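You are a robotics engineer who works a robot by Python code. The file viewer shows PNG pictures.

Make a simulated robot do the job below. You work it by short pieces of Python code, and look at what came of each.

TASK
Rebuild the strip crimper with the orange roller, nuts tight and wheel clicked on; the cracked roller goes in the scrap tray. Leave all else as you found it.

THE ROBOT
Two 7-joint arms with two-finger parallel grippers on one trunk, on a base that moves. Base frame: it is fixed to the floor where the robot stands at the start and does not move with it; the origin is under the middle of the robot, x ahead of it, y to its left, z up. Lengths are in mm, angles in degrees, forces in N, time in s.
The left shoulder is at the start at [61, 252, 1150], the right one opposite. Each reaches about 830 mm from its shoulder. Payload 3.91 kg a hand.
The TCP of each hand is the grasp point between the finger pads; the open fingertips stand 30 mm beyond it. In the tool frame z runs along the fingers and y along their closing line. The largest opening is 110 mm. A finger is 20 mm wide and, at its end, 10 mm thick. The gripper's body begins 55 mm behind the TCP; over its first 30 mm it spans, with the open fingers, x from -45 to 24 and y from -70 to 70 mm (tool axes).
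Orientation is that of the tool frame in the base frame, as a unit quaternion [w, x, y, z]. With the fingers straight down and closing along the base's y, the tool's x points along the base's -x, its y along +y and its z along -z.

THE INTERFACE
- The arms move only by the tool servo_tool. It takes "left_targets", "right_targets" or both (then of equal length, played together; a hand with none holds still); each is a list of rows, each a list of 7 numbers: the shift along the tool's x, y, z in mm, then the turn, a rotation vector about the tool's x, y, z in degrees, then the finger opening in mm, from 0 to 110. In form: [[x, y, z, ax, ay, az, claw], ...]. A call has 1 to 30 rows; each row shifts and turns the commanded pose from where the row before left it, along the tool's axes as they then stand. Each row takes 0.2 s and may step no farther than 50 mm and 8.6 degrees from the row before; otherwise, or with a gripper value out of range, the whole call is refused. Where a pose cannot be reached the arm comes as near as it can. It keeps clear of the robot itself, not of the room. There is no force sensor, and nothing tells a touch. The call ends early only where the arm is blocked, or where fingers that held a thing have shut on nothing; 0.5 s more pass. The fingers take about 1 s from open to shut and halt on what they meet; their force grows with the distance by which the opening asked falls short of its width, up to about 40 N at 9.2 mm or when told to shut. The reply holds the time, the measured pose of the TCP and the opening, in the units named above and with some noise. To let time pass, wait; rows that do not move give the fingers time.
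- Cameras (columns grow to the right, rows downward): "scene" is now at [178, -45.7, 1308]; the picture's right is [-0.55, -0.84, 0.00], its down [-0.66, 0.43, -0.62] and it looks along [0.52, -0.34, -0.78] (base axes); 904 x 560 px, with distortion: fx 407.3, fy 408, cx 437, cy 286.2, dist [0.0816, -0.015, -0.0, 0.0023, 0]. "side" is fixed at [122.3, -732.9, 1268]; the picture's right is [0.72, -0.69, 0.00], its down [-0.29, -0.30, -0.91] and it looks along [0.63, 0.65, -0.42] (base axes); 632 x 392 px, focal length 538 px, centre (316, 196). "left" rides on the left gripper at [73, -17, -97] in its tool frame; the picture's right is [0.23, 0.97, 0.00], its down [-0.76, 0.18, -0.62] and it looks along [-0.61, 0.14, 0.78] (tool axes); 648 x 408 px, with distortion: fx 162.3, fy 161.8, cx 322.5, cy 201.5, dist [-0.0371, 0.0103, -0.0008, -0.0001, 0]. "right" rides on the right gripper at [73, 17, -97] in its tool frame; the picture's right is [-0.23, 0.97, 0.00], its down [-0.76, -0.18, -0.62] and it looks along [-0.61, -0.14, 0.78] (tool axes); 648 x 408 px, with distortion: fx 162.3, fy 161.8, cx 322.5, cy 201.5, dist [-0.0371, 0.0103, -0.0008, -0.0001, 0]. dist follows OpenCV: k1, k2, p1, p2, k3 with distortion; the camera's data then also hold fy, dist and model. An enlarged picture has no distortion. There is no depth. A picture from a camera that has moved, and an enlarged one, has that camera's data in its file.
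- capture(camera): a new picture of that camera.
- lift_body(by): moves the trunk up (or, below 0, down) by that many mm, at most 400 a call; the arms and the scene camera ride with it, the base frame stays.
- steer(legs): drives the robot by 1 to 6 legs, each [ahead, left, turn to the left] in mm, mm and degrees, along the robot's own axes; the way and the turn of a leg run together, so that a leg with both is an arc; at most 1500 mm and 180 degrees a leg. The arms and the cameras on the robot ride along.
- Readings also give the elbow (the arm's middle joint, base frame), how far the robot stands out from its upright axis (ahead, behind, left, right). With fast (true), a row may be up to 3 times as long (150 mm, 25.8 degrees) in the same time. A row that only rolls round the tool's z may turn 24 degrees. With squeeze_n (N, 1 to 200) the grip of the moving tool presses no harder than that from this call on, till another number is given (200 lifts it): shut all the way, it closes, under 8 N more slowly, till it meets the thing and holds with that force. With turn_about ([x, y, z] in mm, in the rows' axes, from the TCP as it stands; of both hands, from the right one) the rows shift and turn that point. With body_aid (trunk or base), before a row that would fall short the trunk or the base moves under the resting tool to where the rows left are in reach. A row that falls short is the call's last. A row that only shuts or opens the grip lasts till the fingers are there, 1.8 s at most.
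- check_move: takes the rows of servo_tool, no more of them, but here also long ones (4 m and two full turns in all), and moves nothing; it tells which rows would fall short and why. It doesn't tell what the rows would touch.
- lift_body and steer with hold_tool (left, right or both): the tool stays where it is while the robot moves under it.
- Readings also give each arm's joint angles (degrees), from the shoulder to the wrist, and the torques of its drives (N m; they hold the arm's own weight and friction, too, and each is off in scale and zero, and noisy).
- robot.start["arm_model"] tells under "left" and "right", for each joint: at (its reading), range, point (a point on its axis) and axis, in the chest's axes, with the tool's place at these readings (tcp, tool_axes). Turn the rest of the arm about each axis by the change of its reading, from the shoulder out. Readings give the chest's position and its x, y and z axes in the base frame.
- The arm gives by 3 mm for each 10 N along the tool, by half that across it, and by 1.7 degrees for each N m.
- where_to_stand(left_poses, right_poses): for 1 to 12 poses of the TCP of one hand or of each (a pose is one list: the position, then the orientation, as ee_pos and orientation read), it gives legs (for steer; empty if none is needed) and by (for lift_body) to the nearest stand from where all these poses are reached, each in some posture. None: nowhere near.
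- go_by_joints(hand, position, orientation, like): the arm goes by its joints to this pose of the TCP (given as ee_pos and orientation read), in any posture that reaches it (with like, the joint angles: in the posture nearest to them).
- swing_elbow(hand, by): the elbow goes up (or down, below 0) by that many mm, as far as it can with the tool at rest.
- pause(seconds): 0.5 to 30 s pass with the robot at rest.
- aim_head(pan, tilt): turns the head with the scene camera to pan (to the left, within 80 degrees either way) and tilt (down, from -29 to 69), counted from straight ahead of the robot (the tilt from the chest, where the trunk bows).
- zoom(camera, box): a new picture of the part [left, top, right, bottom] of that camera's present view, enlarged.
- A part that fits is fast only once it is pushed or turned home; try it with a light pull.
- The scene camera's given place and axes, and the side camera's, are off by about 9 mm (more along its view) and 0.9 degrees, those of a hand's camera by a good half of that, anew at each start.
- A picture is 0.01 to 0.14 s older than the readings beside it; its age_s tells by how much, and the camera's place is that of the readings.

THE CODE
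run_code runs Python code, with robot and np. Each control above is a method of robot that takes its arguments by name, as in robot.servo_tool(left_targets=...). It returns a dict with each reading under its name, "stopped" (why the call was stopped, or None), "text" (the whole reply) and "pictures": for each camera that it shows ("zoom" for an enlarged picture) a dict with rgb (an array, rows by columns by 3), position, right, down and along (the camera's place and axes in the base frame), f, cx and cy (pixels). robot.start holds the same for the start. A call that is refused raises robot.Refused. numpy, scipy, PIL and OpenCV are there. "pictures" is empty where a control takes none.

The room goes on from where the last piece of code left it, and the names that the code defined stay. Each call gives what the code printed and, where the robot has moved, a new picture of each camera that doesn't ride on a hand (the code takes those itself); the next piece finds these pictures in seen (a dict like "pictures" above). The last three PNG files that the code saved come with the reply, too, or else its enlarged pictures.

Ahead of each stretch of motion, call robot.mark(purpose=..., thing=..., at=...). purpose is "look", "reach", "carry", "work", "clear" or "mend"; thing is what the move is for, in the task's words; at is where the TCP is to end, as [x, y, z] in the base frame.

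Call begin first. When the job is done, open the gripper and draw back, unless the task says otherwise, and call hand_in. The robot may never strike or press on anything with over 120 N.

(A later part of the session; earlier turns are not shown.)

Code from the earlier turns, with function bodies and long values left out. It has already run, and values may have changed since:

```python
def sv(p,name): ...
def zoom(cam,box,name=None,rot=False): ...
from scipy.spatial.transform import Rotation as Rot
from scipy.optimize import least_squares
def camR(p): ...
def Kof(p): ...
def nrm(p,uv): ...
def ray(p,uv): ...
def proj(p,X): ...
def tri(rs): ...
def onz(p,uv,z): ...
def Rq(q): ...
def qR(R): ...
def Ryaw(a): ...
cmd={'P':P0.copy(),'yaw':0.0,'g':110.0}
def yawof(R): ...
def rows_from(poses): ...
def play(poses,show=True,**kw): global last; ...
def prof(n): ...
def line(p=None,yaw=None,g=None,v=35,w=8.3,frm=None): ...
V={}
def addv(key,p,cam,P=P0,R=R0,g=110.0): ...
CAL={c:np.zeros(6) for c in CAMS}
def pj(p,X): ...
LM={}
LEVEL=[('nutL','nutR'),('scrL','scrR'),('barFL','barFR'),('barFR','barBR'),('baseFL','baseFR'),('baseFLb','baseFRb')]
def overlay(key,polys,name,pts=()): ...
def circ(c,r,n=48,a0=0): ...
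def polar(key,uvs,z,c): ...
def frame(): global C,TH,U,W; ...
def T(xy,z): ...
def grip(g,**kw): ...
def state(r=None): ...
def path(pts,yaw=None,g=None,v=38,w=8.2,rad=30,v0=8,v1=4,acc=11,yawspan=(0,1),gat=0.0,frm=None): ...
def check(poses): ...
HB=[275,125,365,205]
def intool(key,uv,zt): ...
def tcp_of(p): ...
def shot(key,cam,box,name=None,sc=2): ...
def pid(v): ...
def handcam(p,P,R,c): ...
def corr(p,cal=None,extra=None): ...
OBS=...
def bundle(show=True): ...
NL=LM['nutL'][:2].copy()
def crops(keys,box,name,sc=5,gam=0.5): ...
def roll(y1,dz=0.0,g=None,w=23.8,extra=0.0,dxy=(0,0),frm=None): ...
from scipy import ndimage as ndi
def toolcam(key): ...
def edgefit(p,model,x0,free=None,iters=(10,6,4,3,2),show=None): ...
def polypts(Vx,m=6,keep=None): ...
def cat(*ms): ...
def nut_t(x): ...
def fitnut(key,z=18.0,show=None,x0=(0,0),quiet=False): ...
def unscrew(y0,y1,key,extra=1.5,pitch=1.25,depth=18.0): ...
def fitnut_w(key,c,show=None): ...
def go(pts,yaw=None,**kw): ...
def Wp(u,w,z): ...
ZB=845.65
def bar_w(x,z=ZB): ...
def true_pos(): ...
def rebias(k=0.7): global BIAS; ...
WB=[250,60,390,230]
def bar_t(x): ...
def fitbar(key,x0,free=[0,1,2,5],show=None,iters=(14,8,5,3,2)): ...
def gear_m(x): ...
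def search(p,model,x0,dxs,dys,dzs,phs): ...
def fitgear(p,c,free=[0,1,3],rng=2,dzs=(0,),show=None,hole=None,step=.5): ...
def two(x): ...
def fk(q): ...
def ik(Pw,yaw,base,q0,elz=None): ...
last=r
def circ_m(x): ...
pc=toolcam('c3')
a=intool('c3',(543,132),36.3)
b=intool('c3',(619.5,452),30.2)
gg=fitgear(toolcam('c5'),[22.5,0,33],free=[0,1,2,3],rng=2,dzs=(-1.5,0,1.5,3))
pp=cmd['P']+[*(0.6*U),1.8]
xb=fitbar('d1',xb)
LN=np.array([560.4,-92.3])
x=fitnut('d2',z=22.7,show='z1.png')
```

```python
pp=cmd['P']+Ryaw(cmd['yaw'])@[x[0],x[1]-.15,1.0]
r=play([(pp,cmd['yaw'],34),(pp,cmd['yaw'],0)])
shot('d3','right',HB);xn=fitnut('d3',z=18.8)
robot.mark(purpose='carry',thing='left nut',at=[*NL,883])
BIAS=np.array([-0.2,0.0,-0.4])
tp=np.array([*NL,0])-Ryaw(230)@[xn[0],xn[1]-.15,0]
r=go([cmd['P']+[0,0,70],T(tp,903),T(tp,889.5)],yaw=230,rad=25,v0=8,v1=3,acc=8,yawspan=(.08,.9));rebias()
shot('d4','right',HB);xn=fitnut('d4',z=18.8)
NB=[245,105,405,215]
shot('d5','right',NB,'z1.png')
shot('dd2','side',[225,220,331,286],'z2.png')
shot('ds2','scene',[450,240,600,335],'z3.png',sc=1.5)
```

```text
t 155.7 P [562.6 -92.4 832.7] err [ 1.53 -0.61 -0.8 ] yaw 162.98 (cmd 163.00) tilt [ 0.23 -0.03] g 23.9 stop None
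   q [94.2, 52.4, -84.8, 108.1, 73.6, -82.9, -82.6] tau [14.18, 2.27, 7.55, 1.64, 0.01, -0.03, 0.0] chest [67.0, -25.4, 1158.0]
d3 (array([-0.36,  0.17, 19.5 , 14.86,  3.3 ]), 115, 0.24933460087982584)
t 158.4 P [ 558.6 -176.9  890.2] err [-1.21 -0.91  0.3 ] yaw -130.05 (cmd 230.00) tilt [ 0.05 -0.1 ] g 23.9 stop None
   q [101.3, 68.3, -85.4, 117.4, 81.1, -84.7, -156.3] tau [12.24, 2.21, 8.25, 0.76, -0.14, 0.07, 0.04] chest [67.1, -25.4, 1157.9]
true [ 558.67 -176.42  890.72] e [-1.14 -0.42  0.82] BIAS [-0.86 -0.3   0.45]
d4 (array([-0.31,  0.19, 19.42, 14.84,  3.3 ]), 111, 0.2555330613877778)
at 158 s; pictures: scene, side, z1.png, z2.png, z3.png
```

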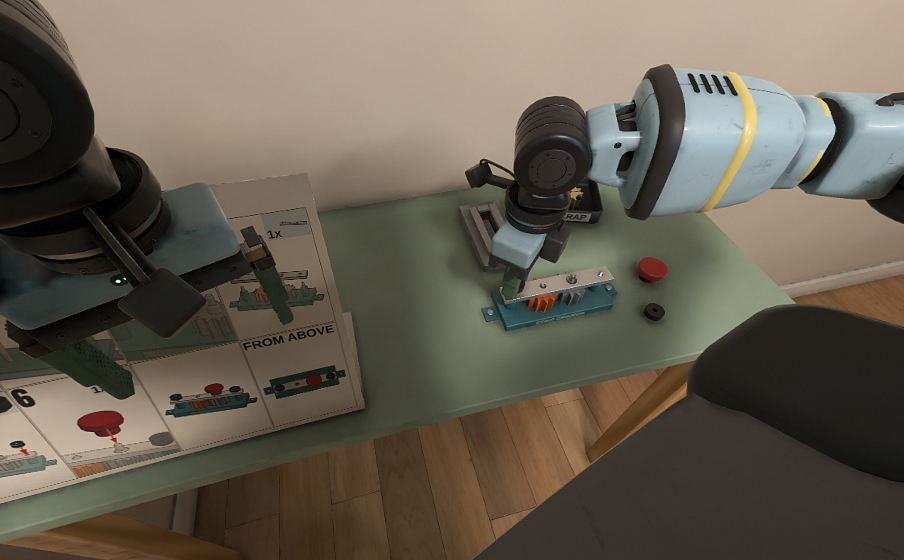

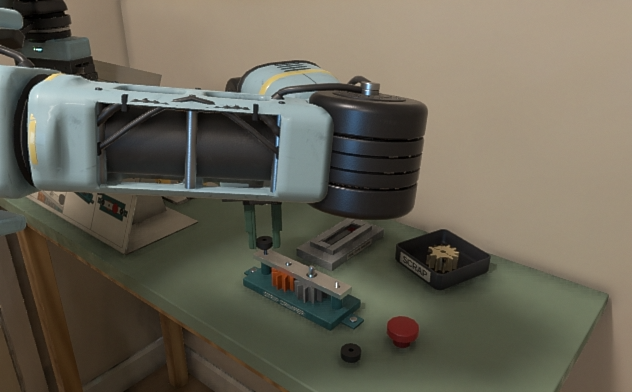

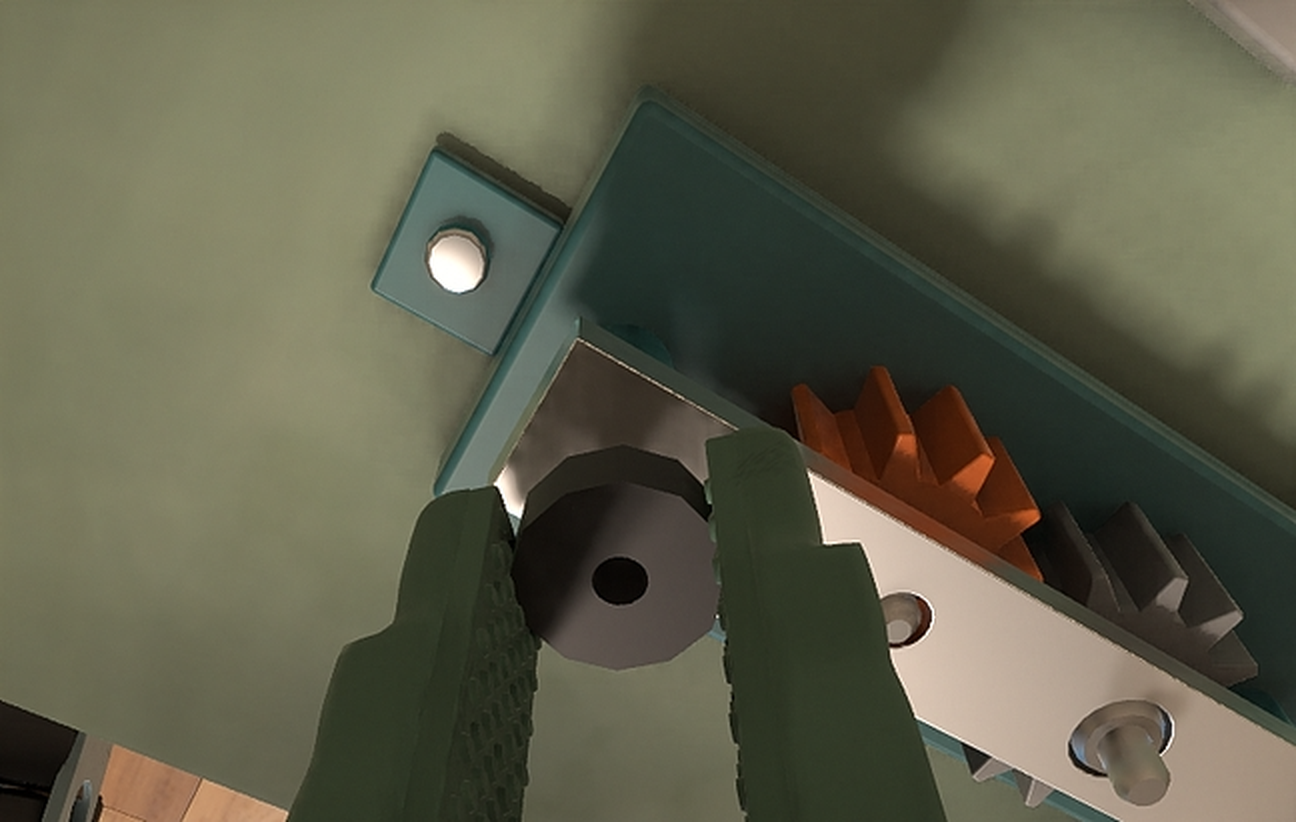

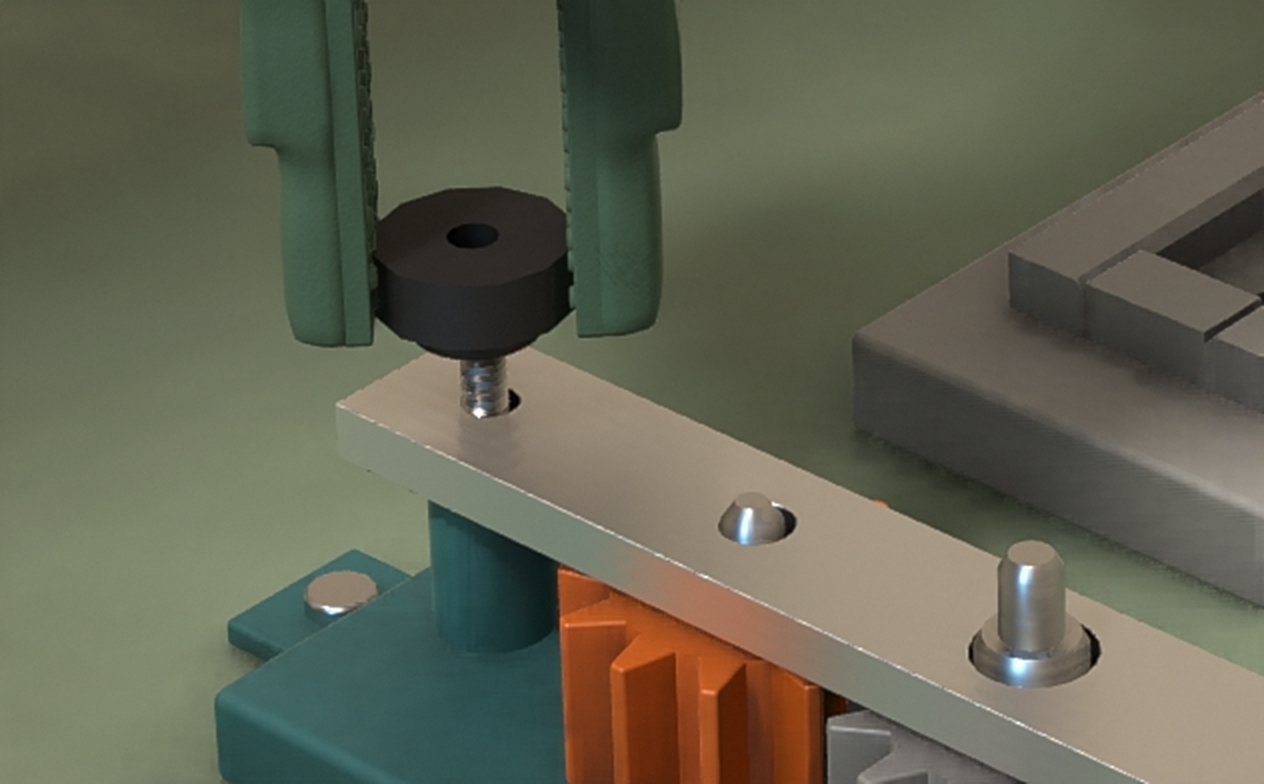

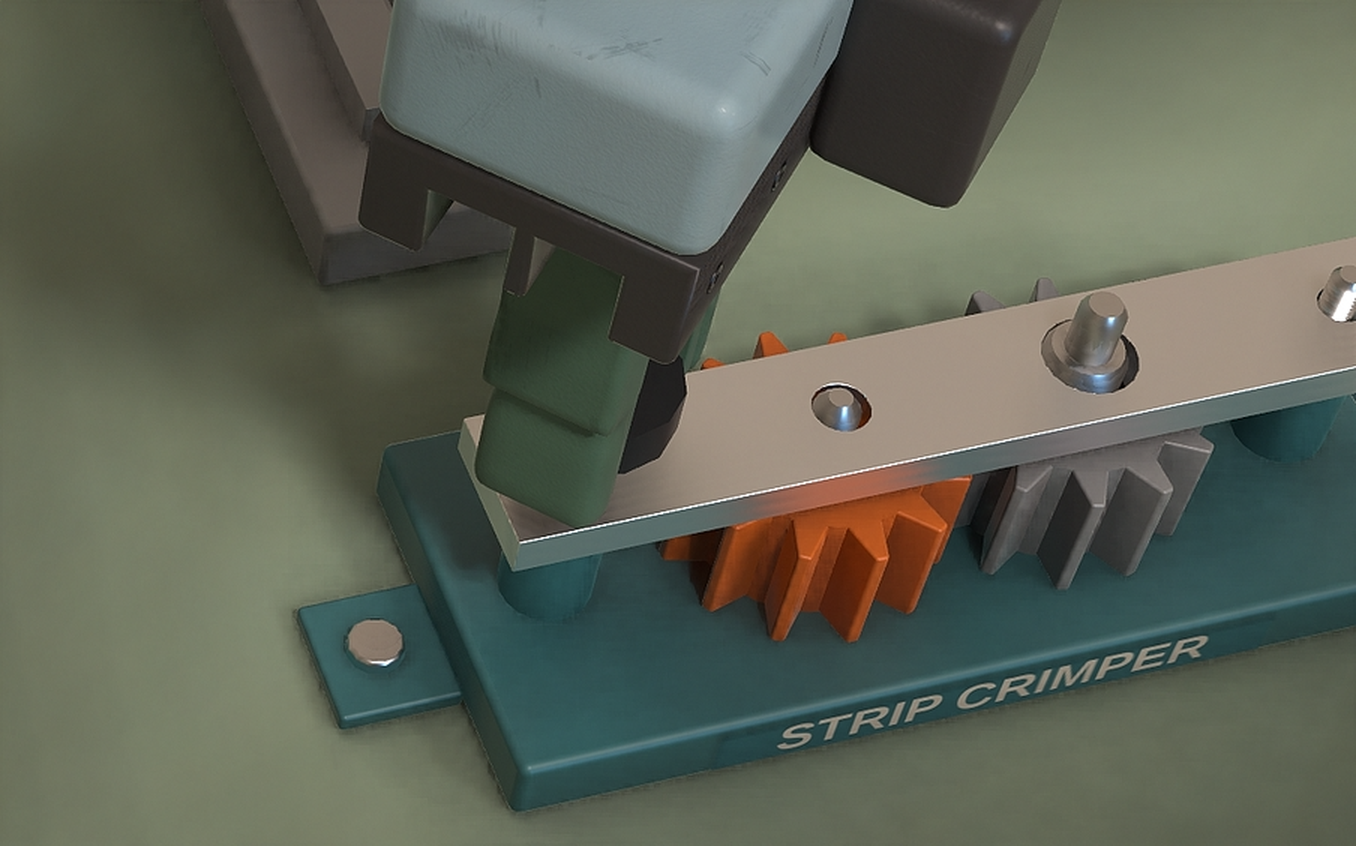

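```python
def locate(key,obs):
    p=V[key];R1=Rot.concatenate([Rot.from_matrix(p['R']),Rot.from_matrix(tcp_of(p)[1])]).mean().as_matrix()
    def mk(x): return x[:3],Rot.from_rotvec(x[3:],degrees=True).as_matrix()@R1
    def res(x):
        c=handcam(p,*mk(x),CAL['right']);return np.r_[np.concatenate([(pj(c,LM[n] if isinstance(n,str) else n)-uv)/1.5 for n,uv in obs]),x[3:]/.1]
    s=least_squares(res,np.r_[p['P'],0,0,0]);print('pose',s.x,'res',s.fun);return mk(s.x)
P,R=locate('d5',[('scrL',(456,263)),('pin',(900,629)),('shaft',(1145,781))])
N=P+R@xn[:3];print('nut',N,'stud',NL,'off',NL-N[:2])
sd=corr(V['dd2']);print(pj(sd,N),(472.5,236),'stud base',pj(sd,[*NL,ZB]),(485,404),'pin',pj(sd,LM['pin']),(752,499))
```

```text
pose [ 558.85 -175.21  892.44   -0.12   -0.09   -0.16] res [ 1.98 -1.12 -2.01 -1.47  0.13  2.63 -1.18 -0.87 -1.6 ]
nut [ 558.84 -175.64  873.02] stud [ 559.39 -176.29] off [ 0.55 -0.65]
[470.3  214.02] (472.5, 236) stud base [485.82 402.22] (485, 404) pin [750.19 502.73] (752, 499)
at 158 s; pictures: none, as the robot has not moved
```

```python
def hole(key,x): return tuple(pj(toolcam(key),np.array(x[:3])))
OBS+=[('M1','scrL',(521,78),1.5),('M1','nutL',hole('M1',[0.94,0.46,18.34]),1),('M1','barFL',(451,437),2),('M1','barBL',(713,301),2),
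('Nb','scrL',(403,255),1.5),('Nb','pin',(1123,648),1.5),('Nb','barBL',(539,336),2),
('G2','scrR',(420,202),1.5),('G2','barFR',(589,326),2),('G3','scrR',(925,339),1.5),('G3','shaft',(111,574),1.5),
('a2','scrL',(1102,444),1.5),('a2','studL',(1249,419),1.5),
('S1','studR',(545,152),1.5),('S1','shaft',(628,497),1.5),('S2','shaft',(607,384),1.5),('S2','pin',(735.5,763),1.5),
('bd','studL',(415,268),1.5),('bd','studR',(977,522),1.5),('bd','scrL',(322,430),1.5),
('dd2','pin',(752,499),1.5),('dd2','shaft2',(1030,553),1.5),('dd2','scrL',(340,589),1.5),('dd2','held',(472.5,236),1),
('d1','studR',(538,146),1.5),('d1','shaft2',(625.5,502),1.5),('d1','pin',(688,679),1.5),
('d5','scrL',(456,263),1.5),('d5','pin',(900,629),1.5),('d5','shaft2',(1145,781),2),('d4','held',hole('d4',xn),1)]
LEVEL+=[('studL','studR'),('barBL','barFL'),('shaft','shaft2')]
# commanded poses after the base move have their own offset: loosen that prior by using measured offsets
for k in('a2','d1','d4','d5'): V[k]['cmd']=V[k]['cmd']-np.array([1.6,1.3,0])
CAL0={k:v.copy() for k,v in CAL.items()};LM0={k:v.copy() for k,v in LM.items()}
bundle();print({k:LM[k] for k in('held','studL','studR','shaft2')})
```

```text
cost 125.61601803188732 n 409 finger [-0.38  0.78  0.06] bias [ 0.94  0.88 -0.25]
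right [ 0.74  1.77 -1.29 -0.41  0.08  0.17] +- [0.29 0.42 0.51 0.11 0.1  0.07]
scene [ -0.75 -14.24   3.43  -0.28  -0.05  -0.83] +- [1.91 1.68 1.07 0.15 0.17 0.09]
side [0.59 3.04 1.38 0.19 0.3  0.13] +- [2.67 3.3  2.24 0.24 0.2  0.16]
nutL [ 559.2  -176.55  858.8 ] +- [0.19 0.21 0.57]
nutR [ 573.66 -311.63  858.86] +- [0.16 0.17 0.57]
pin [ 563.93 -222.06  848.76] +- [0.16 0.16 0.57]
scrL [ 555.95 -147.58  805.61] +- [0.21 0.21 0.6 ]
scrR [ 576.8  -340.79  805.7 ] +- [0.18 0.19 0.6 ]
shaft [ 569.32 -266.23  858.6 ] +- [0.15 0.15 0.57]
A1 [ 0.97  2.06  0.14  0.08  0.25 -0.13]
f2 [ 0.47  0.43 -0.21 -0.05 -0.03 -0.02]
B1 [ 0.59  0.41 -0.46  0.03  0.01 -0.22]
C1 [-0.21  0.36 -1.17 -0.07 -0.03 -0.06]
C3 [ 0.69  0.52 -0.96 -0.14 -0.1  -0.06]
D1 [ 0.88  0.73 -0.22 -0.04 -0.09  0.01]
D2 [ 0.89  0.82 -0.38 -0.06 -0.03 -0.07]
E1 [ 1.42  0.88 -0.4  -0.05 -0.01 -0.22]
F1 [ 1.95  1.7  -0.15 -0.1   0.02 -0.01]
G2 [ 0.77  0.68 -0.81 -0.19  0.07 -0.1 ]
G3 [ 2.13  1.02 -1.46  0.02 -0.05  0.21]
M1 [ 0.39  0.71 -0.57  0.02 -0.02 -0.19]
Nb [ 1.53  1.35  0.08  0.13 -0.11 -0.01]
S1 [ 1.82  1.26  1.25  0.11 -0.16  0.05]
a2 [ 0.22  0.48  0.    0.05 -0.08 -0.14]
b1 [-0.07  0.04 -0.11  0.09  0.07 -0.22]
d1 [ 2.22  1.45  0.08  0.12 -0.01 -0.05]
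d4 [ 0.17  1.    0.85 -0.11 -0.05 -0.17]
{'held': array([ 557.73, -177.06,  870.32]), 'studL': array([ 558.81, -176.3 ,  853.51]), 'studR': array([ 573.54, -311.52,  853.47]), 'shaft2': array([ 569.66, -265.55,  858.35])}
at 158 s; pictures: none, as the robot has not moved
```

```python
pp=cmd['P']+[1.0,0.45,-1.5]
r=play([(pp,cmd['yaw'],0)]+[(pp-[0,0,d],cmd['yaw'],0) for d in(1.5,3,4.5,6)]);rebias()
shot('e1','right',HB);xn=fitnut('e1',z=19)
shot('ed','side',[225,220,331,286],'z2.png')
def side_nut(key,xy,z0):
    p=corr(V[key]);best=None
    def m(x): return nut_t(np.r_[xy[0]+.79*x[0],xy[1]-.62*x[0],x[2],x[3],3.3])
    for z in np.arange(z0-5,z0+5,1.):
        for ph in(0,10,20):
            o=edgefit(p,m,[0,0,z,ph],free=[0,2,3],iters=(5,3))
            X,Tn=m(o[0]);uv=pj(p,X).astype(int);g_=ndi.gaussian_gradient_magnitude(np.sqrt(p['rgb'].mean(2)+4),1.5) if best is None else g_
            s=np.minimum(g_[uv[:,1],uv[:,0]],.2).sum()
            if best is None or s>best[0]: best=(s,o)
    o=edgefit(p,m,best[1][0],free=[0,2,3],iters=(3,2),show='z2.png');print(key,'side: lateral, -, top z, phase',o);return o[0]
side_nut('dd2',NL,870);side_nut('ed',NL,865)
```

```text
t 159.8 P [ 559.5 -174.   883.9] err [-1.31  1.54  1.5 ] yaw -130.35 (cmd 230.00) tilt [ 0.05 -0.1 ] g 23.6 stop None
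   q [100.4, 67.8, -85.7, 116.7, 80.4, -83.9, -156.2] tau [11.46, 1.15, 7.74, 0.96, 0.2, 0.56, -0.12] chest [66.8, -25.7, 1157.9]
true [ 559.77 -174.24  883.  ] e [-1.04  1.3   0.6 ] BIAS [-0.98  0.82  0.56]
e1 (array([-1.07,  0.03, 20.03, 11.8 ,  3.3 ]), 112, 0.21429165203977818)
dd2 side: lateral, -, top z, phase (array([ -0.78,   0.  , 869.37,   4.51]), 121, 0.3072634800162894)
ed side: lateral, -, top z, phase (array([ -0.23,   0.  , 862.55,   7.46]), 120, 0.27184414362602455)
at 160 s; pictures: scene, side, z2.png
```

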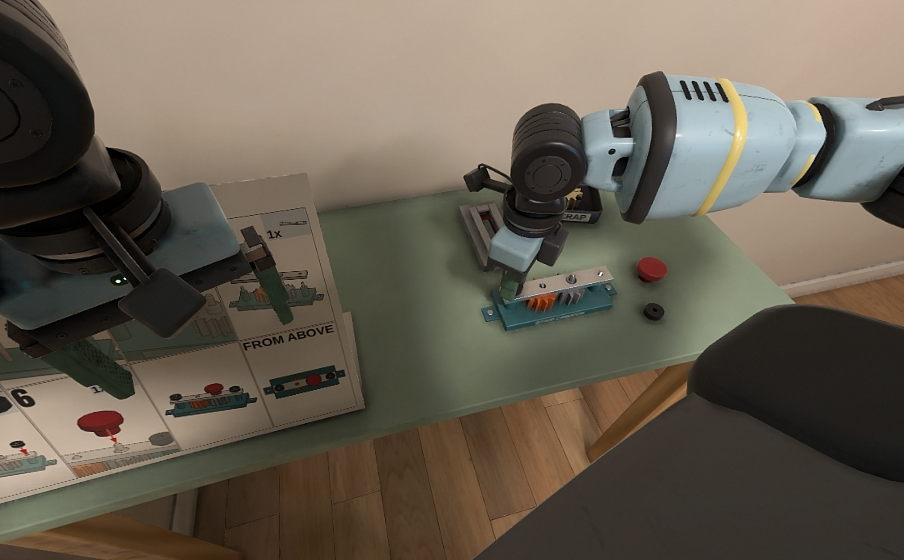

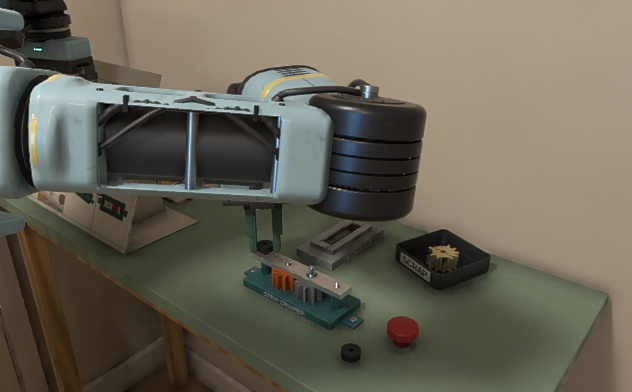

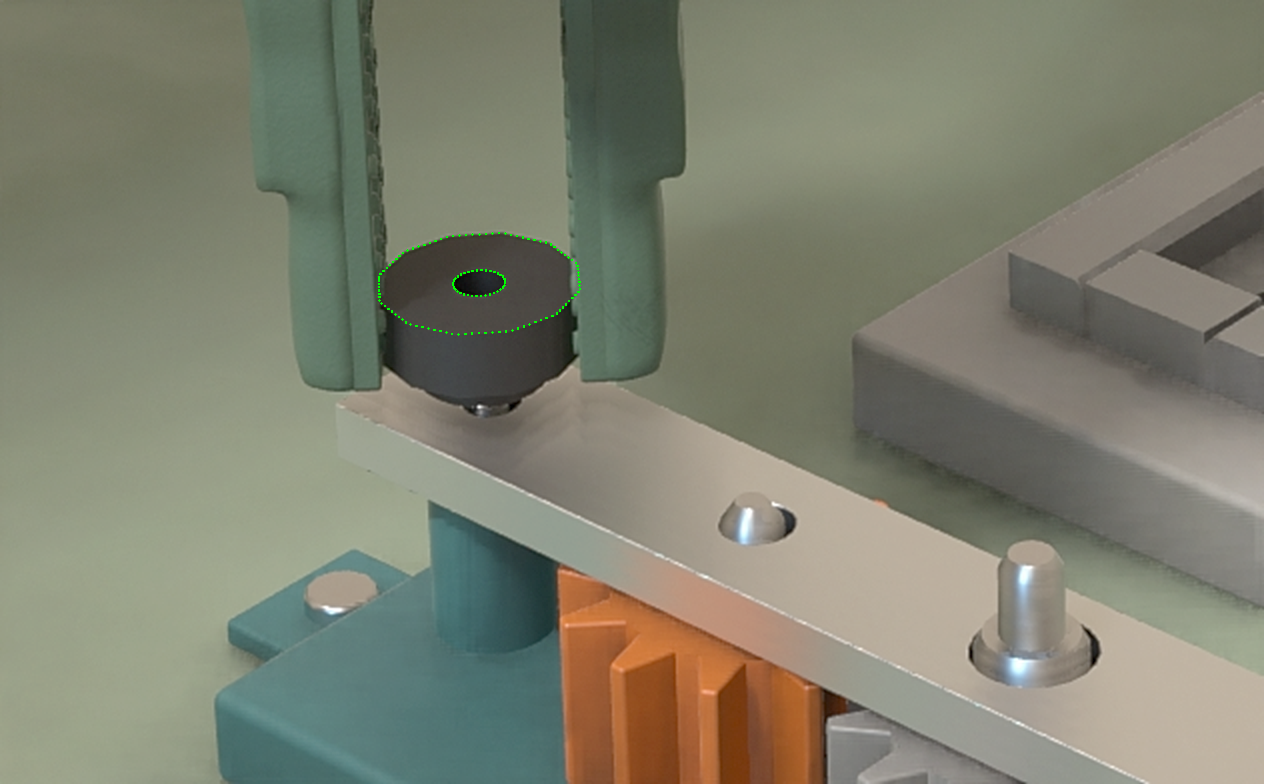

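```python
def ecc(poses,e):
    R0_=Ryaw(cmd['yaw']);e=np.array([e[0],e[1],0.])
    return [(p+(R0_-Ryaw(y))@e,y,g) for p,y,g in poses]
side_nut('d0',NL,859)
robot.mark(purpose='work',thing='left nut',at=[*NL,878])
r=play(ecc(roll(-100,dz=-1.15),[-0.9,0]));rebias()
shot('e2','right',HB,'z1.png');xn=fitnut('e2',z=19)
shot('ed2','side',[225,220,331,286]);side_nut('ed2',NL,862)
```

```text
d0 side: lateral, -, top z, phase (array([ -0.21,   0.  , 858.5 ,  20.01]), 129, 0.2847862247306042)
t 163.4 P [ 558.3 -173.9  881.6] err [-2.08  1.45  0.35] yaw -99.98 (cmd -100.00) tilt [-0.07  0.09] g 23.2 stop None
   q [89.3, 67.1, -72.5, 116.7, 78.0, -88.2, 172.4] tau [11.13, 5.16, 7.32, 0.25, -0.31, -0.35, 0.02] chest [67.0, -25.1, 1158.1]
true [ 558.13 -174.2   882.1 ] e [-2.26  1.15  0.85] BIAS [-1.87  1.05  0.76]
e2 (array([-1.33,  0.02, 19.99,  8.56,  3.3 ]), 112, 0.2555535486979491)
ed2 side: lateral, -, top z, phase (array([ -0.21,   0.  , 861.63,  11.23]), 114, 0.2916567990683235)
at 163 s; pictures: scene, side, z1.png, z2.png
```

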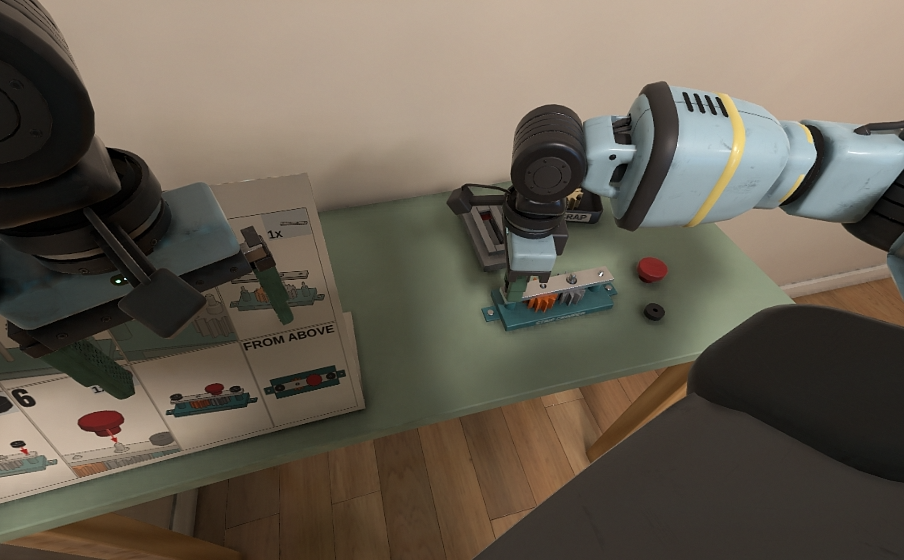

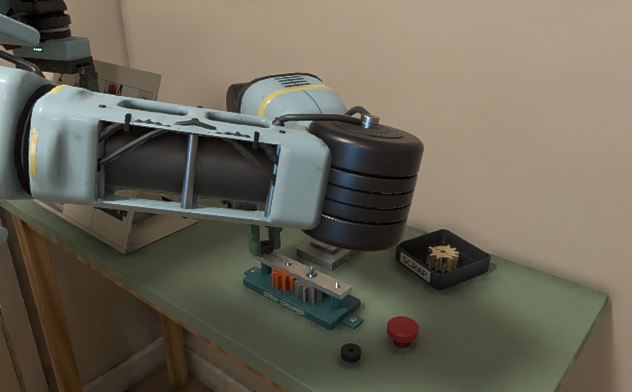

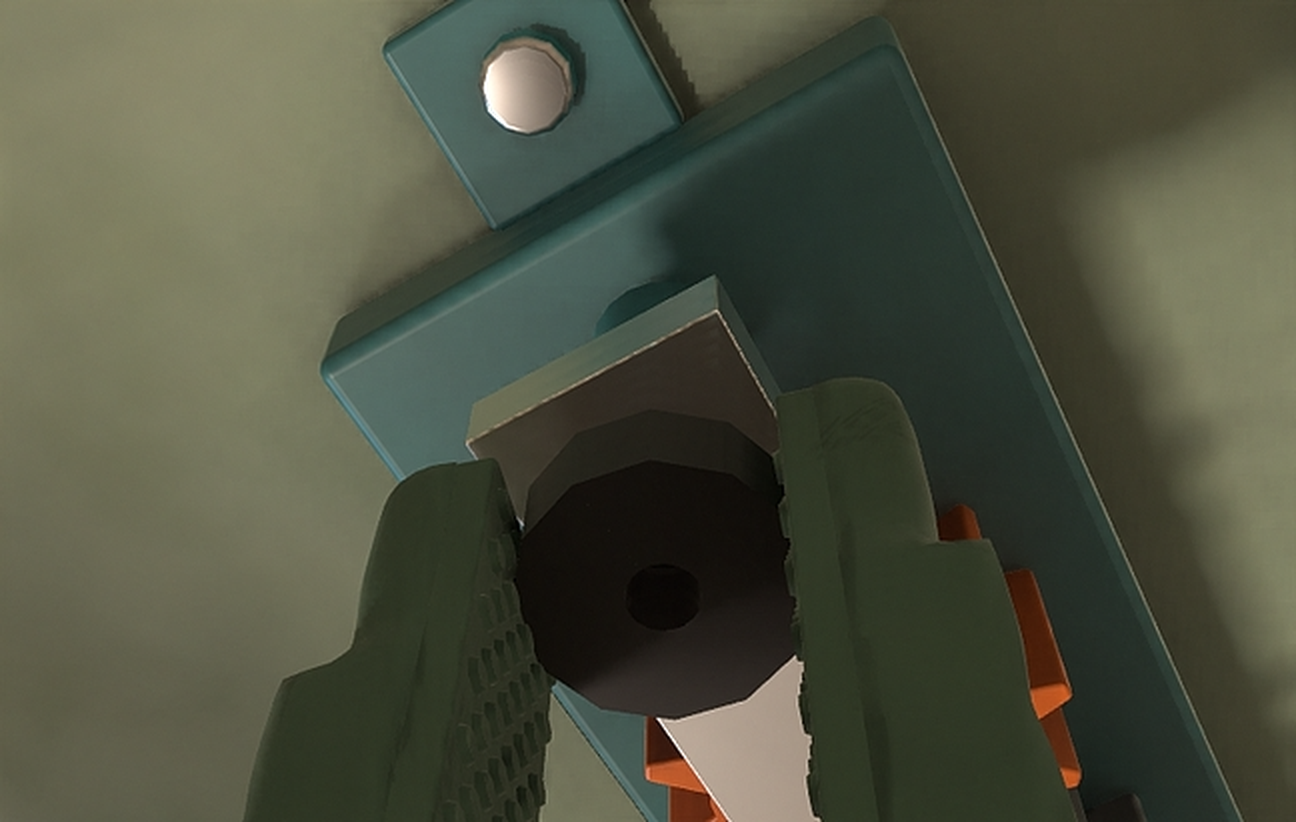

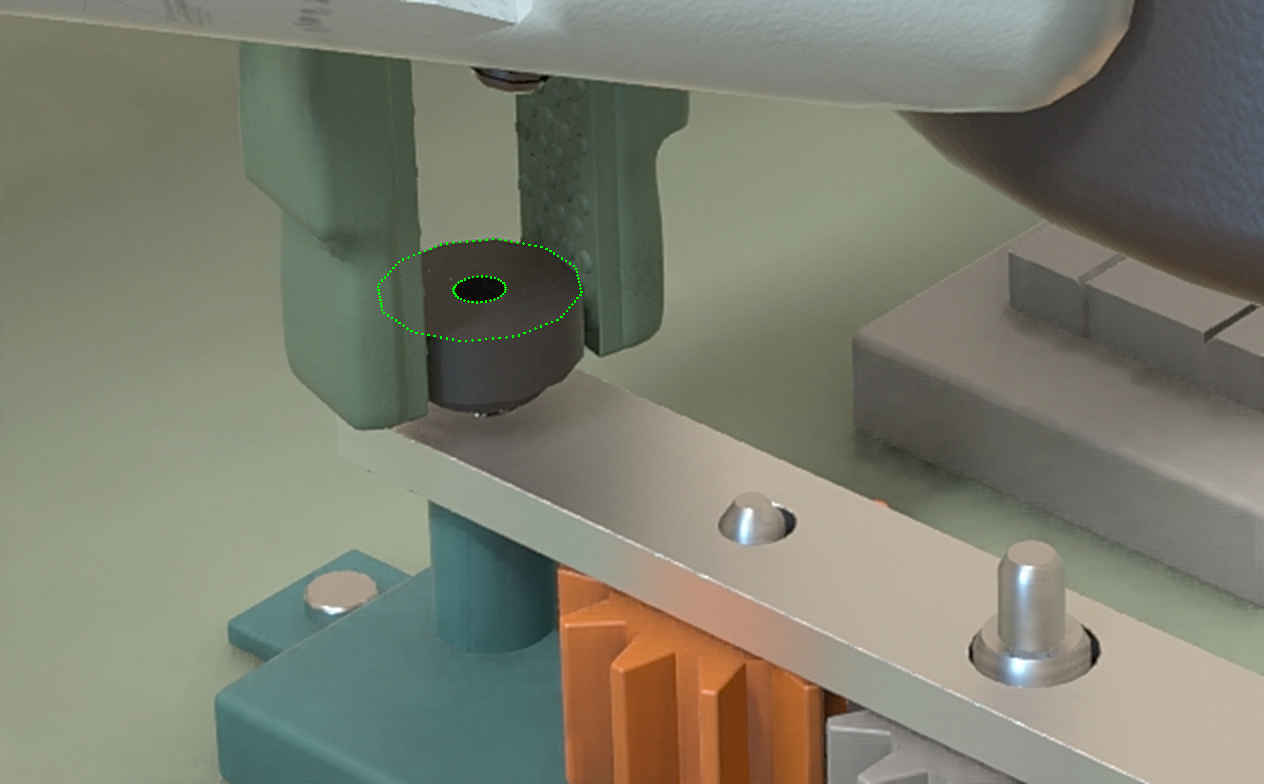

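```python
def screw(y0,y1,key,sbox,xy,ztop,depth=18.5,w=23.8):
    grip(33,show=False)
    shot(key+'p','right',HB);x=fitnut(key+'p',z=19);d=Ryaw(cmd['yaw'])@[x[0],x[1],x[2]-depth]
    assert np.abs(d).max()<3.8
    play(roll(y0,dz=d[2],dxy=d[:2]*.7),show=False)
    shot(key+'o','right',HB);x=fitnut(key+'o');d2=Ryaw(cmd['yaw'])@[x[0],x[1],x[2]-depth];print('offs',d,d2)
    if np.linalg.norm(d2)>1.0:
        pp=cmd['P']+d2*.8;play([(pp,y0,33),(pp,y0,0)])
    else: grip(0)
    shot(key+'a','right',HB)
    play(roll(y1,dz=-1.25*(y0-y1)/360,w=w))
    shot(key+'b','right',HB,'z1.png');fitnut(key+'b')
    shot(key+'d','side',sbox);return side_nut(key+'d',xy,ztop)
SBL=[225,220,331,286]
s1=screw(236,-94,'f',SBL,NL,861)
assert s1[2]<860.9
s2=screw(236,-94,'g',SBL,NL,860)
```

```text
fp (array([-0.25, -0.9 , 18.86,  8.44,  3.3 ]), 131, 0.23206555560759437)
fo (array([-1.53, -0.42, 18.72, 14.5 ,  3.3 ]), 127, 0.2319562388475599)
offs [-0.94 -0.09 -0.36] [-1.2  -1.03 -0.22]
t 168.1 P [ 559.7 -176.5  881.3] err [ 0.93 -0.26  0.58] yaw -123.95 (cmd 236.00) tilt [ 0.31 -0.09] g 24.7 stop None
   q [98.9, 67.9, -84.6, 116.9, 79.7, -83.9, -162.6] tau [11.59, 3.73, 7.45, 1.43, 0.18, -0.2, 0.02] chest [67.2, -26.1, 1158.7]
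t 171.7 P [ 558.3 -176.7  881.4] err [-0.47 -0.46  1.83] yaw -94.13 (cmd -94.00) tilt [-0.08  0.08] g 24.7 stop None
   q [89.4, 67.2, -73.1, 116.7, 77.9, -87.8, 166.6] tau [11.88, 5.38, 8.37, 0.65, -0.34, 0.04, 0.07] chest [66.0, -25.8, 1157.9]
fb (array([-0.15, -0.01, 18.92, 14.3 ,  3.3 ]), 122, 0.22335919669286958)
fd side: lateral, -, top z, phase (array([ -0.15,   0.  , 860.73,  11.69]), 109, 0.31064253276445414)
gp (array([-0.03, -0.14, 18.84, 14.53,  3.3 ]), 124, 0.22773573429112104)
go (array([-0.16,  0.39, 18.42, 14.7 ,  3.3 ]), 128, 0.2423446845196925)
offs [-0.14 -0.02 -0.34] [ 0.23 -0.35  0.08]
t 176.5 P [ 558.4 -176.6  881. ] err [-0.27 -0.34  1.77] yaw -123.90 (cmd 236.00) tilt [0. 0.] g 23.7 stop None
   q [98.6, 67.9, -84.3, 116.7, 79.7, -83.9, -162.8] tau [12.17, 3.23, 8.09, 0.9, 0.06, 0.06, -0.08] chest [67.6, -26.3, 1158.8]
t 180.1 P [ 558.4 -175.7  879.5] err [-0.27  0.56  1.42] yaw -94.21 (cmd -94.00) tilt [0.17 0.32] g 23.6 stop None
   q [88.8, 67.3, -72.8, 116.8, 77.6, -87.4, 166.5] tau [11.5, 6.16, 8.17, 0.94, 0.02, -0.38, 0.05] chest [67.5, -25.9, 1158.6]
gb (array([-0.07,  0.03, 18.3 , 15.54,  3.3 ]), 117, 0.24223348204308934)
gd side: lateral, -, top z, phase (array([ -0.15,   0.  , 859.81,  10.85]), 102, 0.35621299134583756)
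at 180 s; pictures: scene, side, z1.png, z2.png
```

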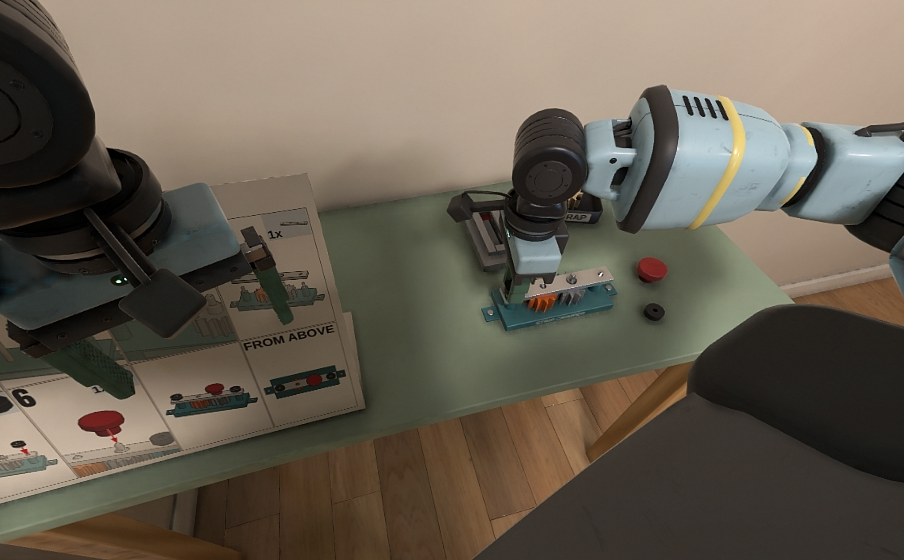

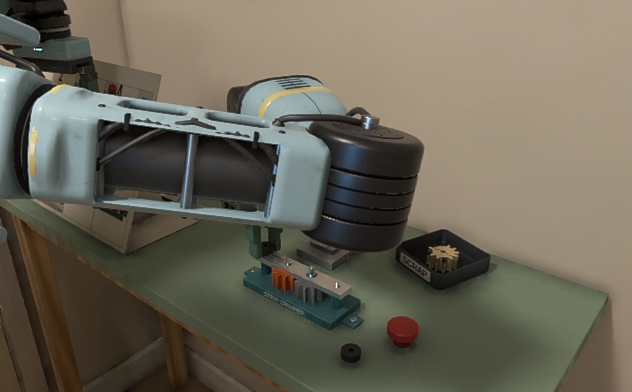

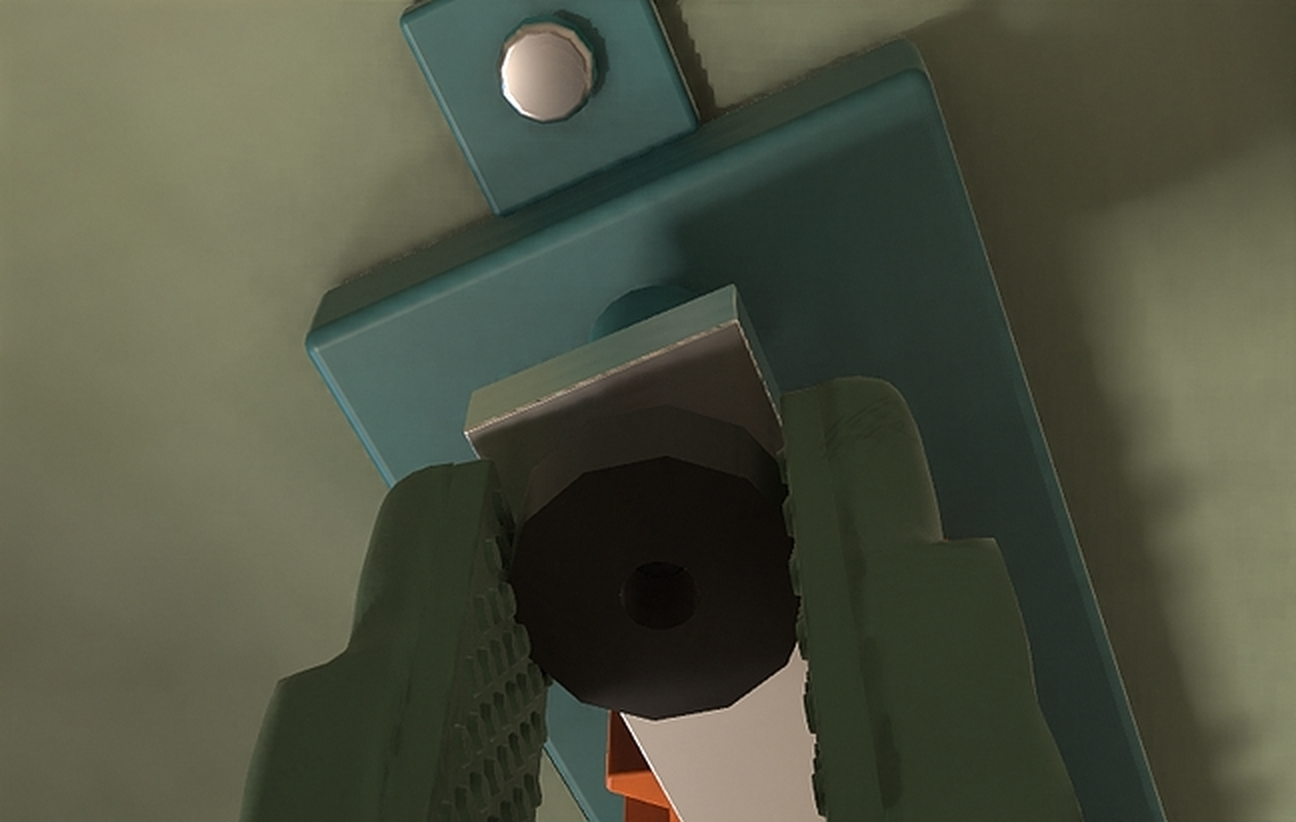

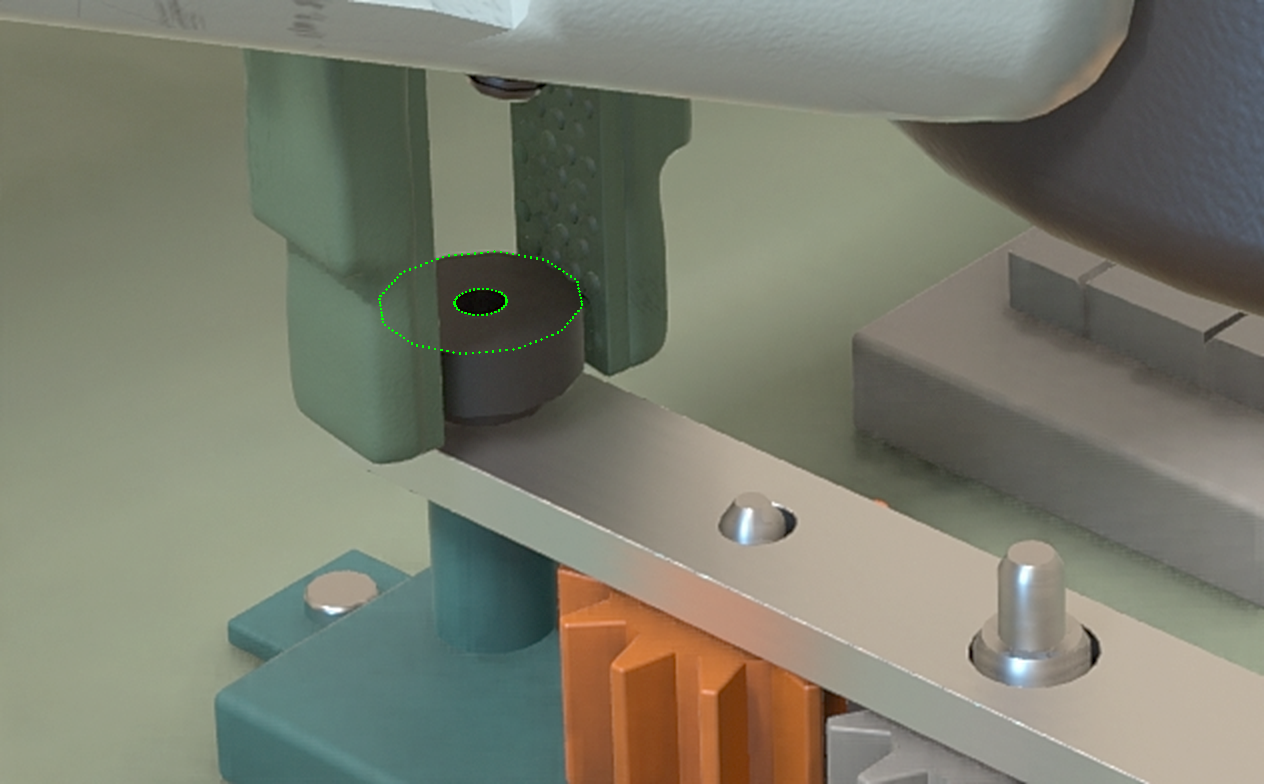

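```python
def screw(y0,y1,key,sbox,xy,ztop,depth=18.5,w=23.8):
    grip(33,show=False)
    shot(key+'p','right',HB);x=fitnut(key+'p',z=19);d=Ryaw(cmd['yaw'])@[x[0],x[1],x[2]-depth]
    assert np.abs(d).max()<3.8
    play(roll(y0,dz=d[2],dxy=d[:2]*.7),show=False)
    shot(key+'o','right',HB);x=fitnut(key+'o');d2=Ryaw(cmd['yaw'])@[x[0],x[1],x[2]-depth];print('offs',d,d2)
    if np.linalg.norm(d2)>1.0:
        pp=cmd['P']+d2*.8;play([(pp,y0,33),(pp,y0,0)])
    else: grip(0)
    shot(key+'a','right',HB)
    play(roll(y1,dz=-1.0*(y0-y1)/360,w=w))
    shot(key+'b','right',HB,'z1.png');fitnut(key+'b')
    shot(key+'d','side',sbox);return side_nut(key+'d',xy,ztop)
s3=screw(236,-94,'h',SBL,NL,859)
print(s3)
assert 858.7<s3[2]<859.1 and abs(last['right_joint torques'][6])<0.25
s4=screw(206,106,'i',SBL,NL,859,w=18)
```

```text
hp (array([ 1.45,  0.04, 18.32, 15.73,  3.3 ]), 125, 0.2500747667307831)
ho (array([-0.46,  0.77, 17.35, 15.82,  3.3 ]), 130, 0.2278631751723374)
offs [0.14 1.44 0.18] [ 0.38 -0.81  1.15]
t 185.2 P [ 559.  -175.6  880.4] err [-0.08  0.29  1.21] yaw -124.31 (cmd 236.00) tilt [0.26 0.01] g 23.7 stop None
   q [99.2, 67.8, -85.2, 116.8, 79.5, -83.5, -162.2] tau [13.17, 2.48, 8.2, 0.71, -0.04, 0.07, -0.01] chest [67.6, -26.3, 1158.7]
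t 188.9 P [ 558.4 -175.2  879.2] err [-0.68  0.69  0.93] yaw -94.21 (cmd -94.00) tilt [-0.08 -0.08] g 23.2 stop None
   q [88.6, 66.8, -72.5, 116.5, 77.5, -88.0, 166.7] tau [12.91, 5.33, 9.23, 0.75, -0.82, 0.04, 0.05] chest [67.3, -26.2, 1158.4]
hb (array([-0.86, -0.04, 18.68,  8.4 ,  3.3 ]), 112, 0.2141204616763917)
hd side: lateral, -, top z, phase (array([ -0.17,   0.  , 858.92,  19.5 ]), 109, 0.4659534515977989)
[ -0.17   0.   858.92  19.5 ]
ip (array([-0.97, -0.15, 18.82,  8.5 ,  3.3 ]), 124, 0.03079943443604024)
io (array([-0.03, -0.2 , 18.13,  8.71,  3.3 ]), 129, 0.22795081082606916)
offs [-0.22 -0.96 -0.32] [-0.11  0.17  0.37]
t 193.4 P [ 558.6 -176.8  878.8] err [-0.32 -0.24  0.85] yaw -153.87 (cmd 206.00) tilt [ 0.14 -0.09] g 24.3 stop None
   q [98.5, 67.9, -84.4, 116.7, 79.6, -83.6, -133.0] tau [12.48, 3.04, 7.98, 0.46, -0.12, -0.13, 0.06] chest [68.5, -24.6, 1157.8]
t 195.3 P [ 558.4 -177.1  878.6] err [-0.52 -0.54  0.93] yaw 105.78 (cmd 106.00) tilt [ 0.11 -0.23] g 24.3 stop None
   q [95.0, 67.6, -80.4, 116.6, 78.8, -85.2, -32.8] tau [11.58, 3.38, 7.96, 1.3, 0.03, -0.12, 0.03] chest [67.4, -25.2, 1157.5]
ib (array([-0.13,  0.03, 18.2 ,  8.99,  3.3 ]), 115, 0.21001800991491312)
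id side: lateral, -, top z, phase (array([ -0.22,   0.  , 858.66,   6.6 ]), 77, 0.33126154722548184)
at 195 s; pictures: scene, side, z1.png, z2.png
```

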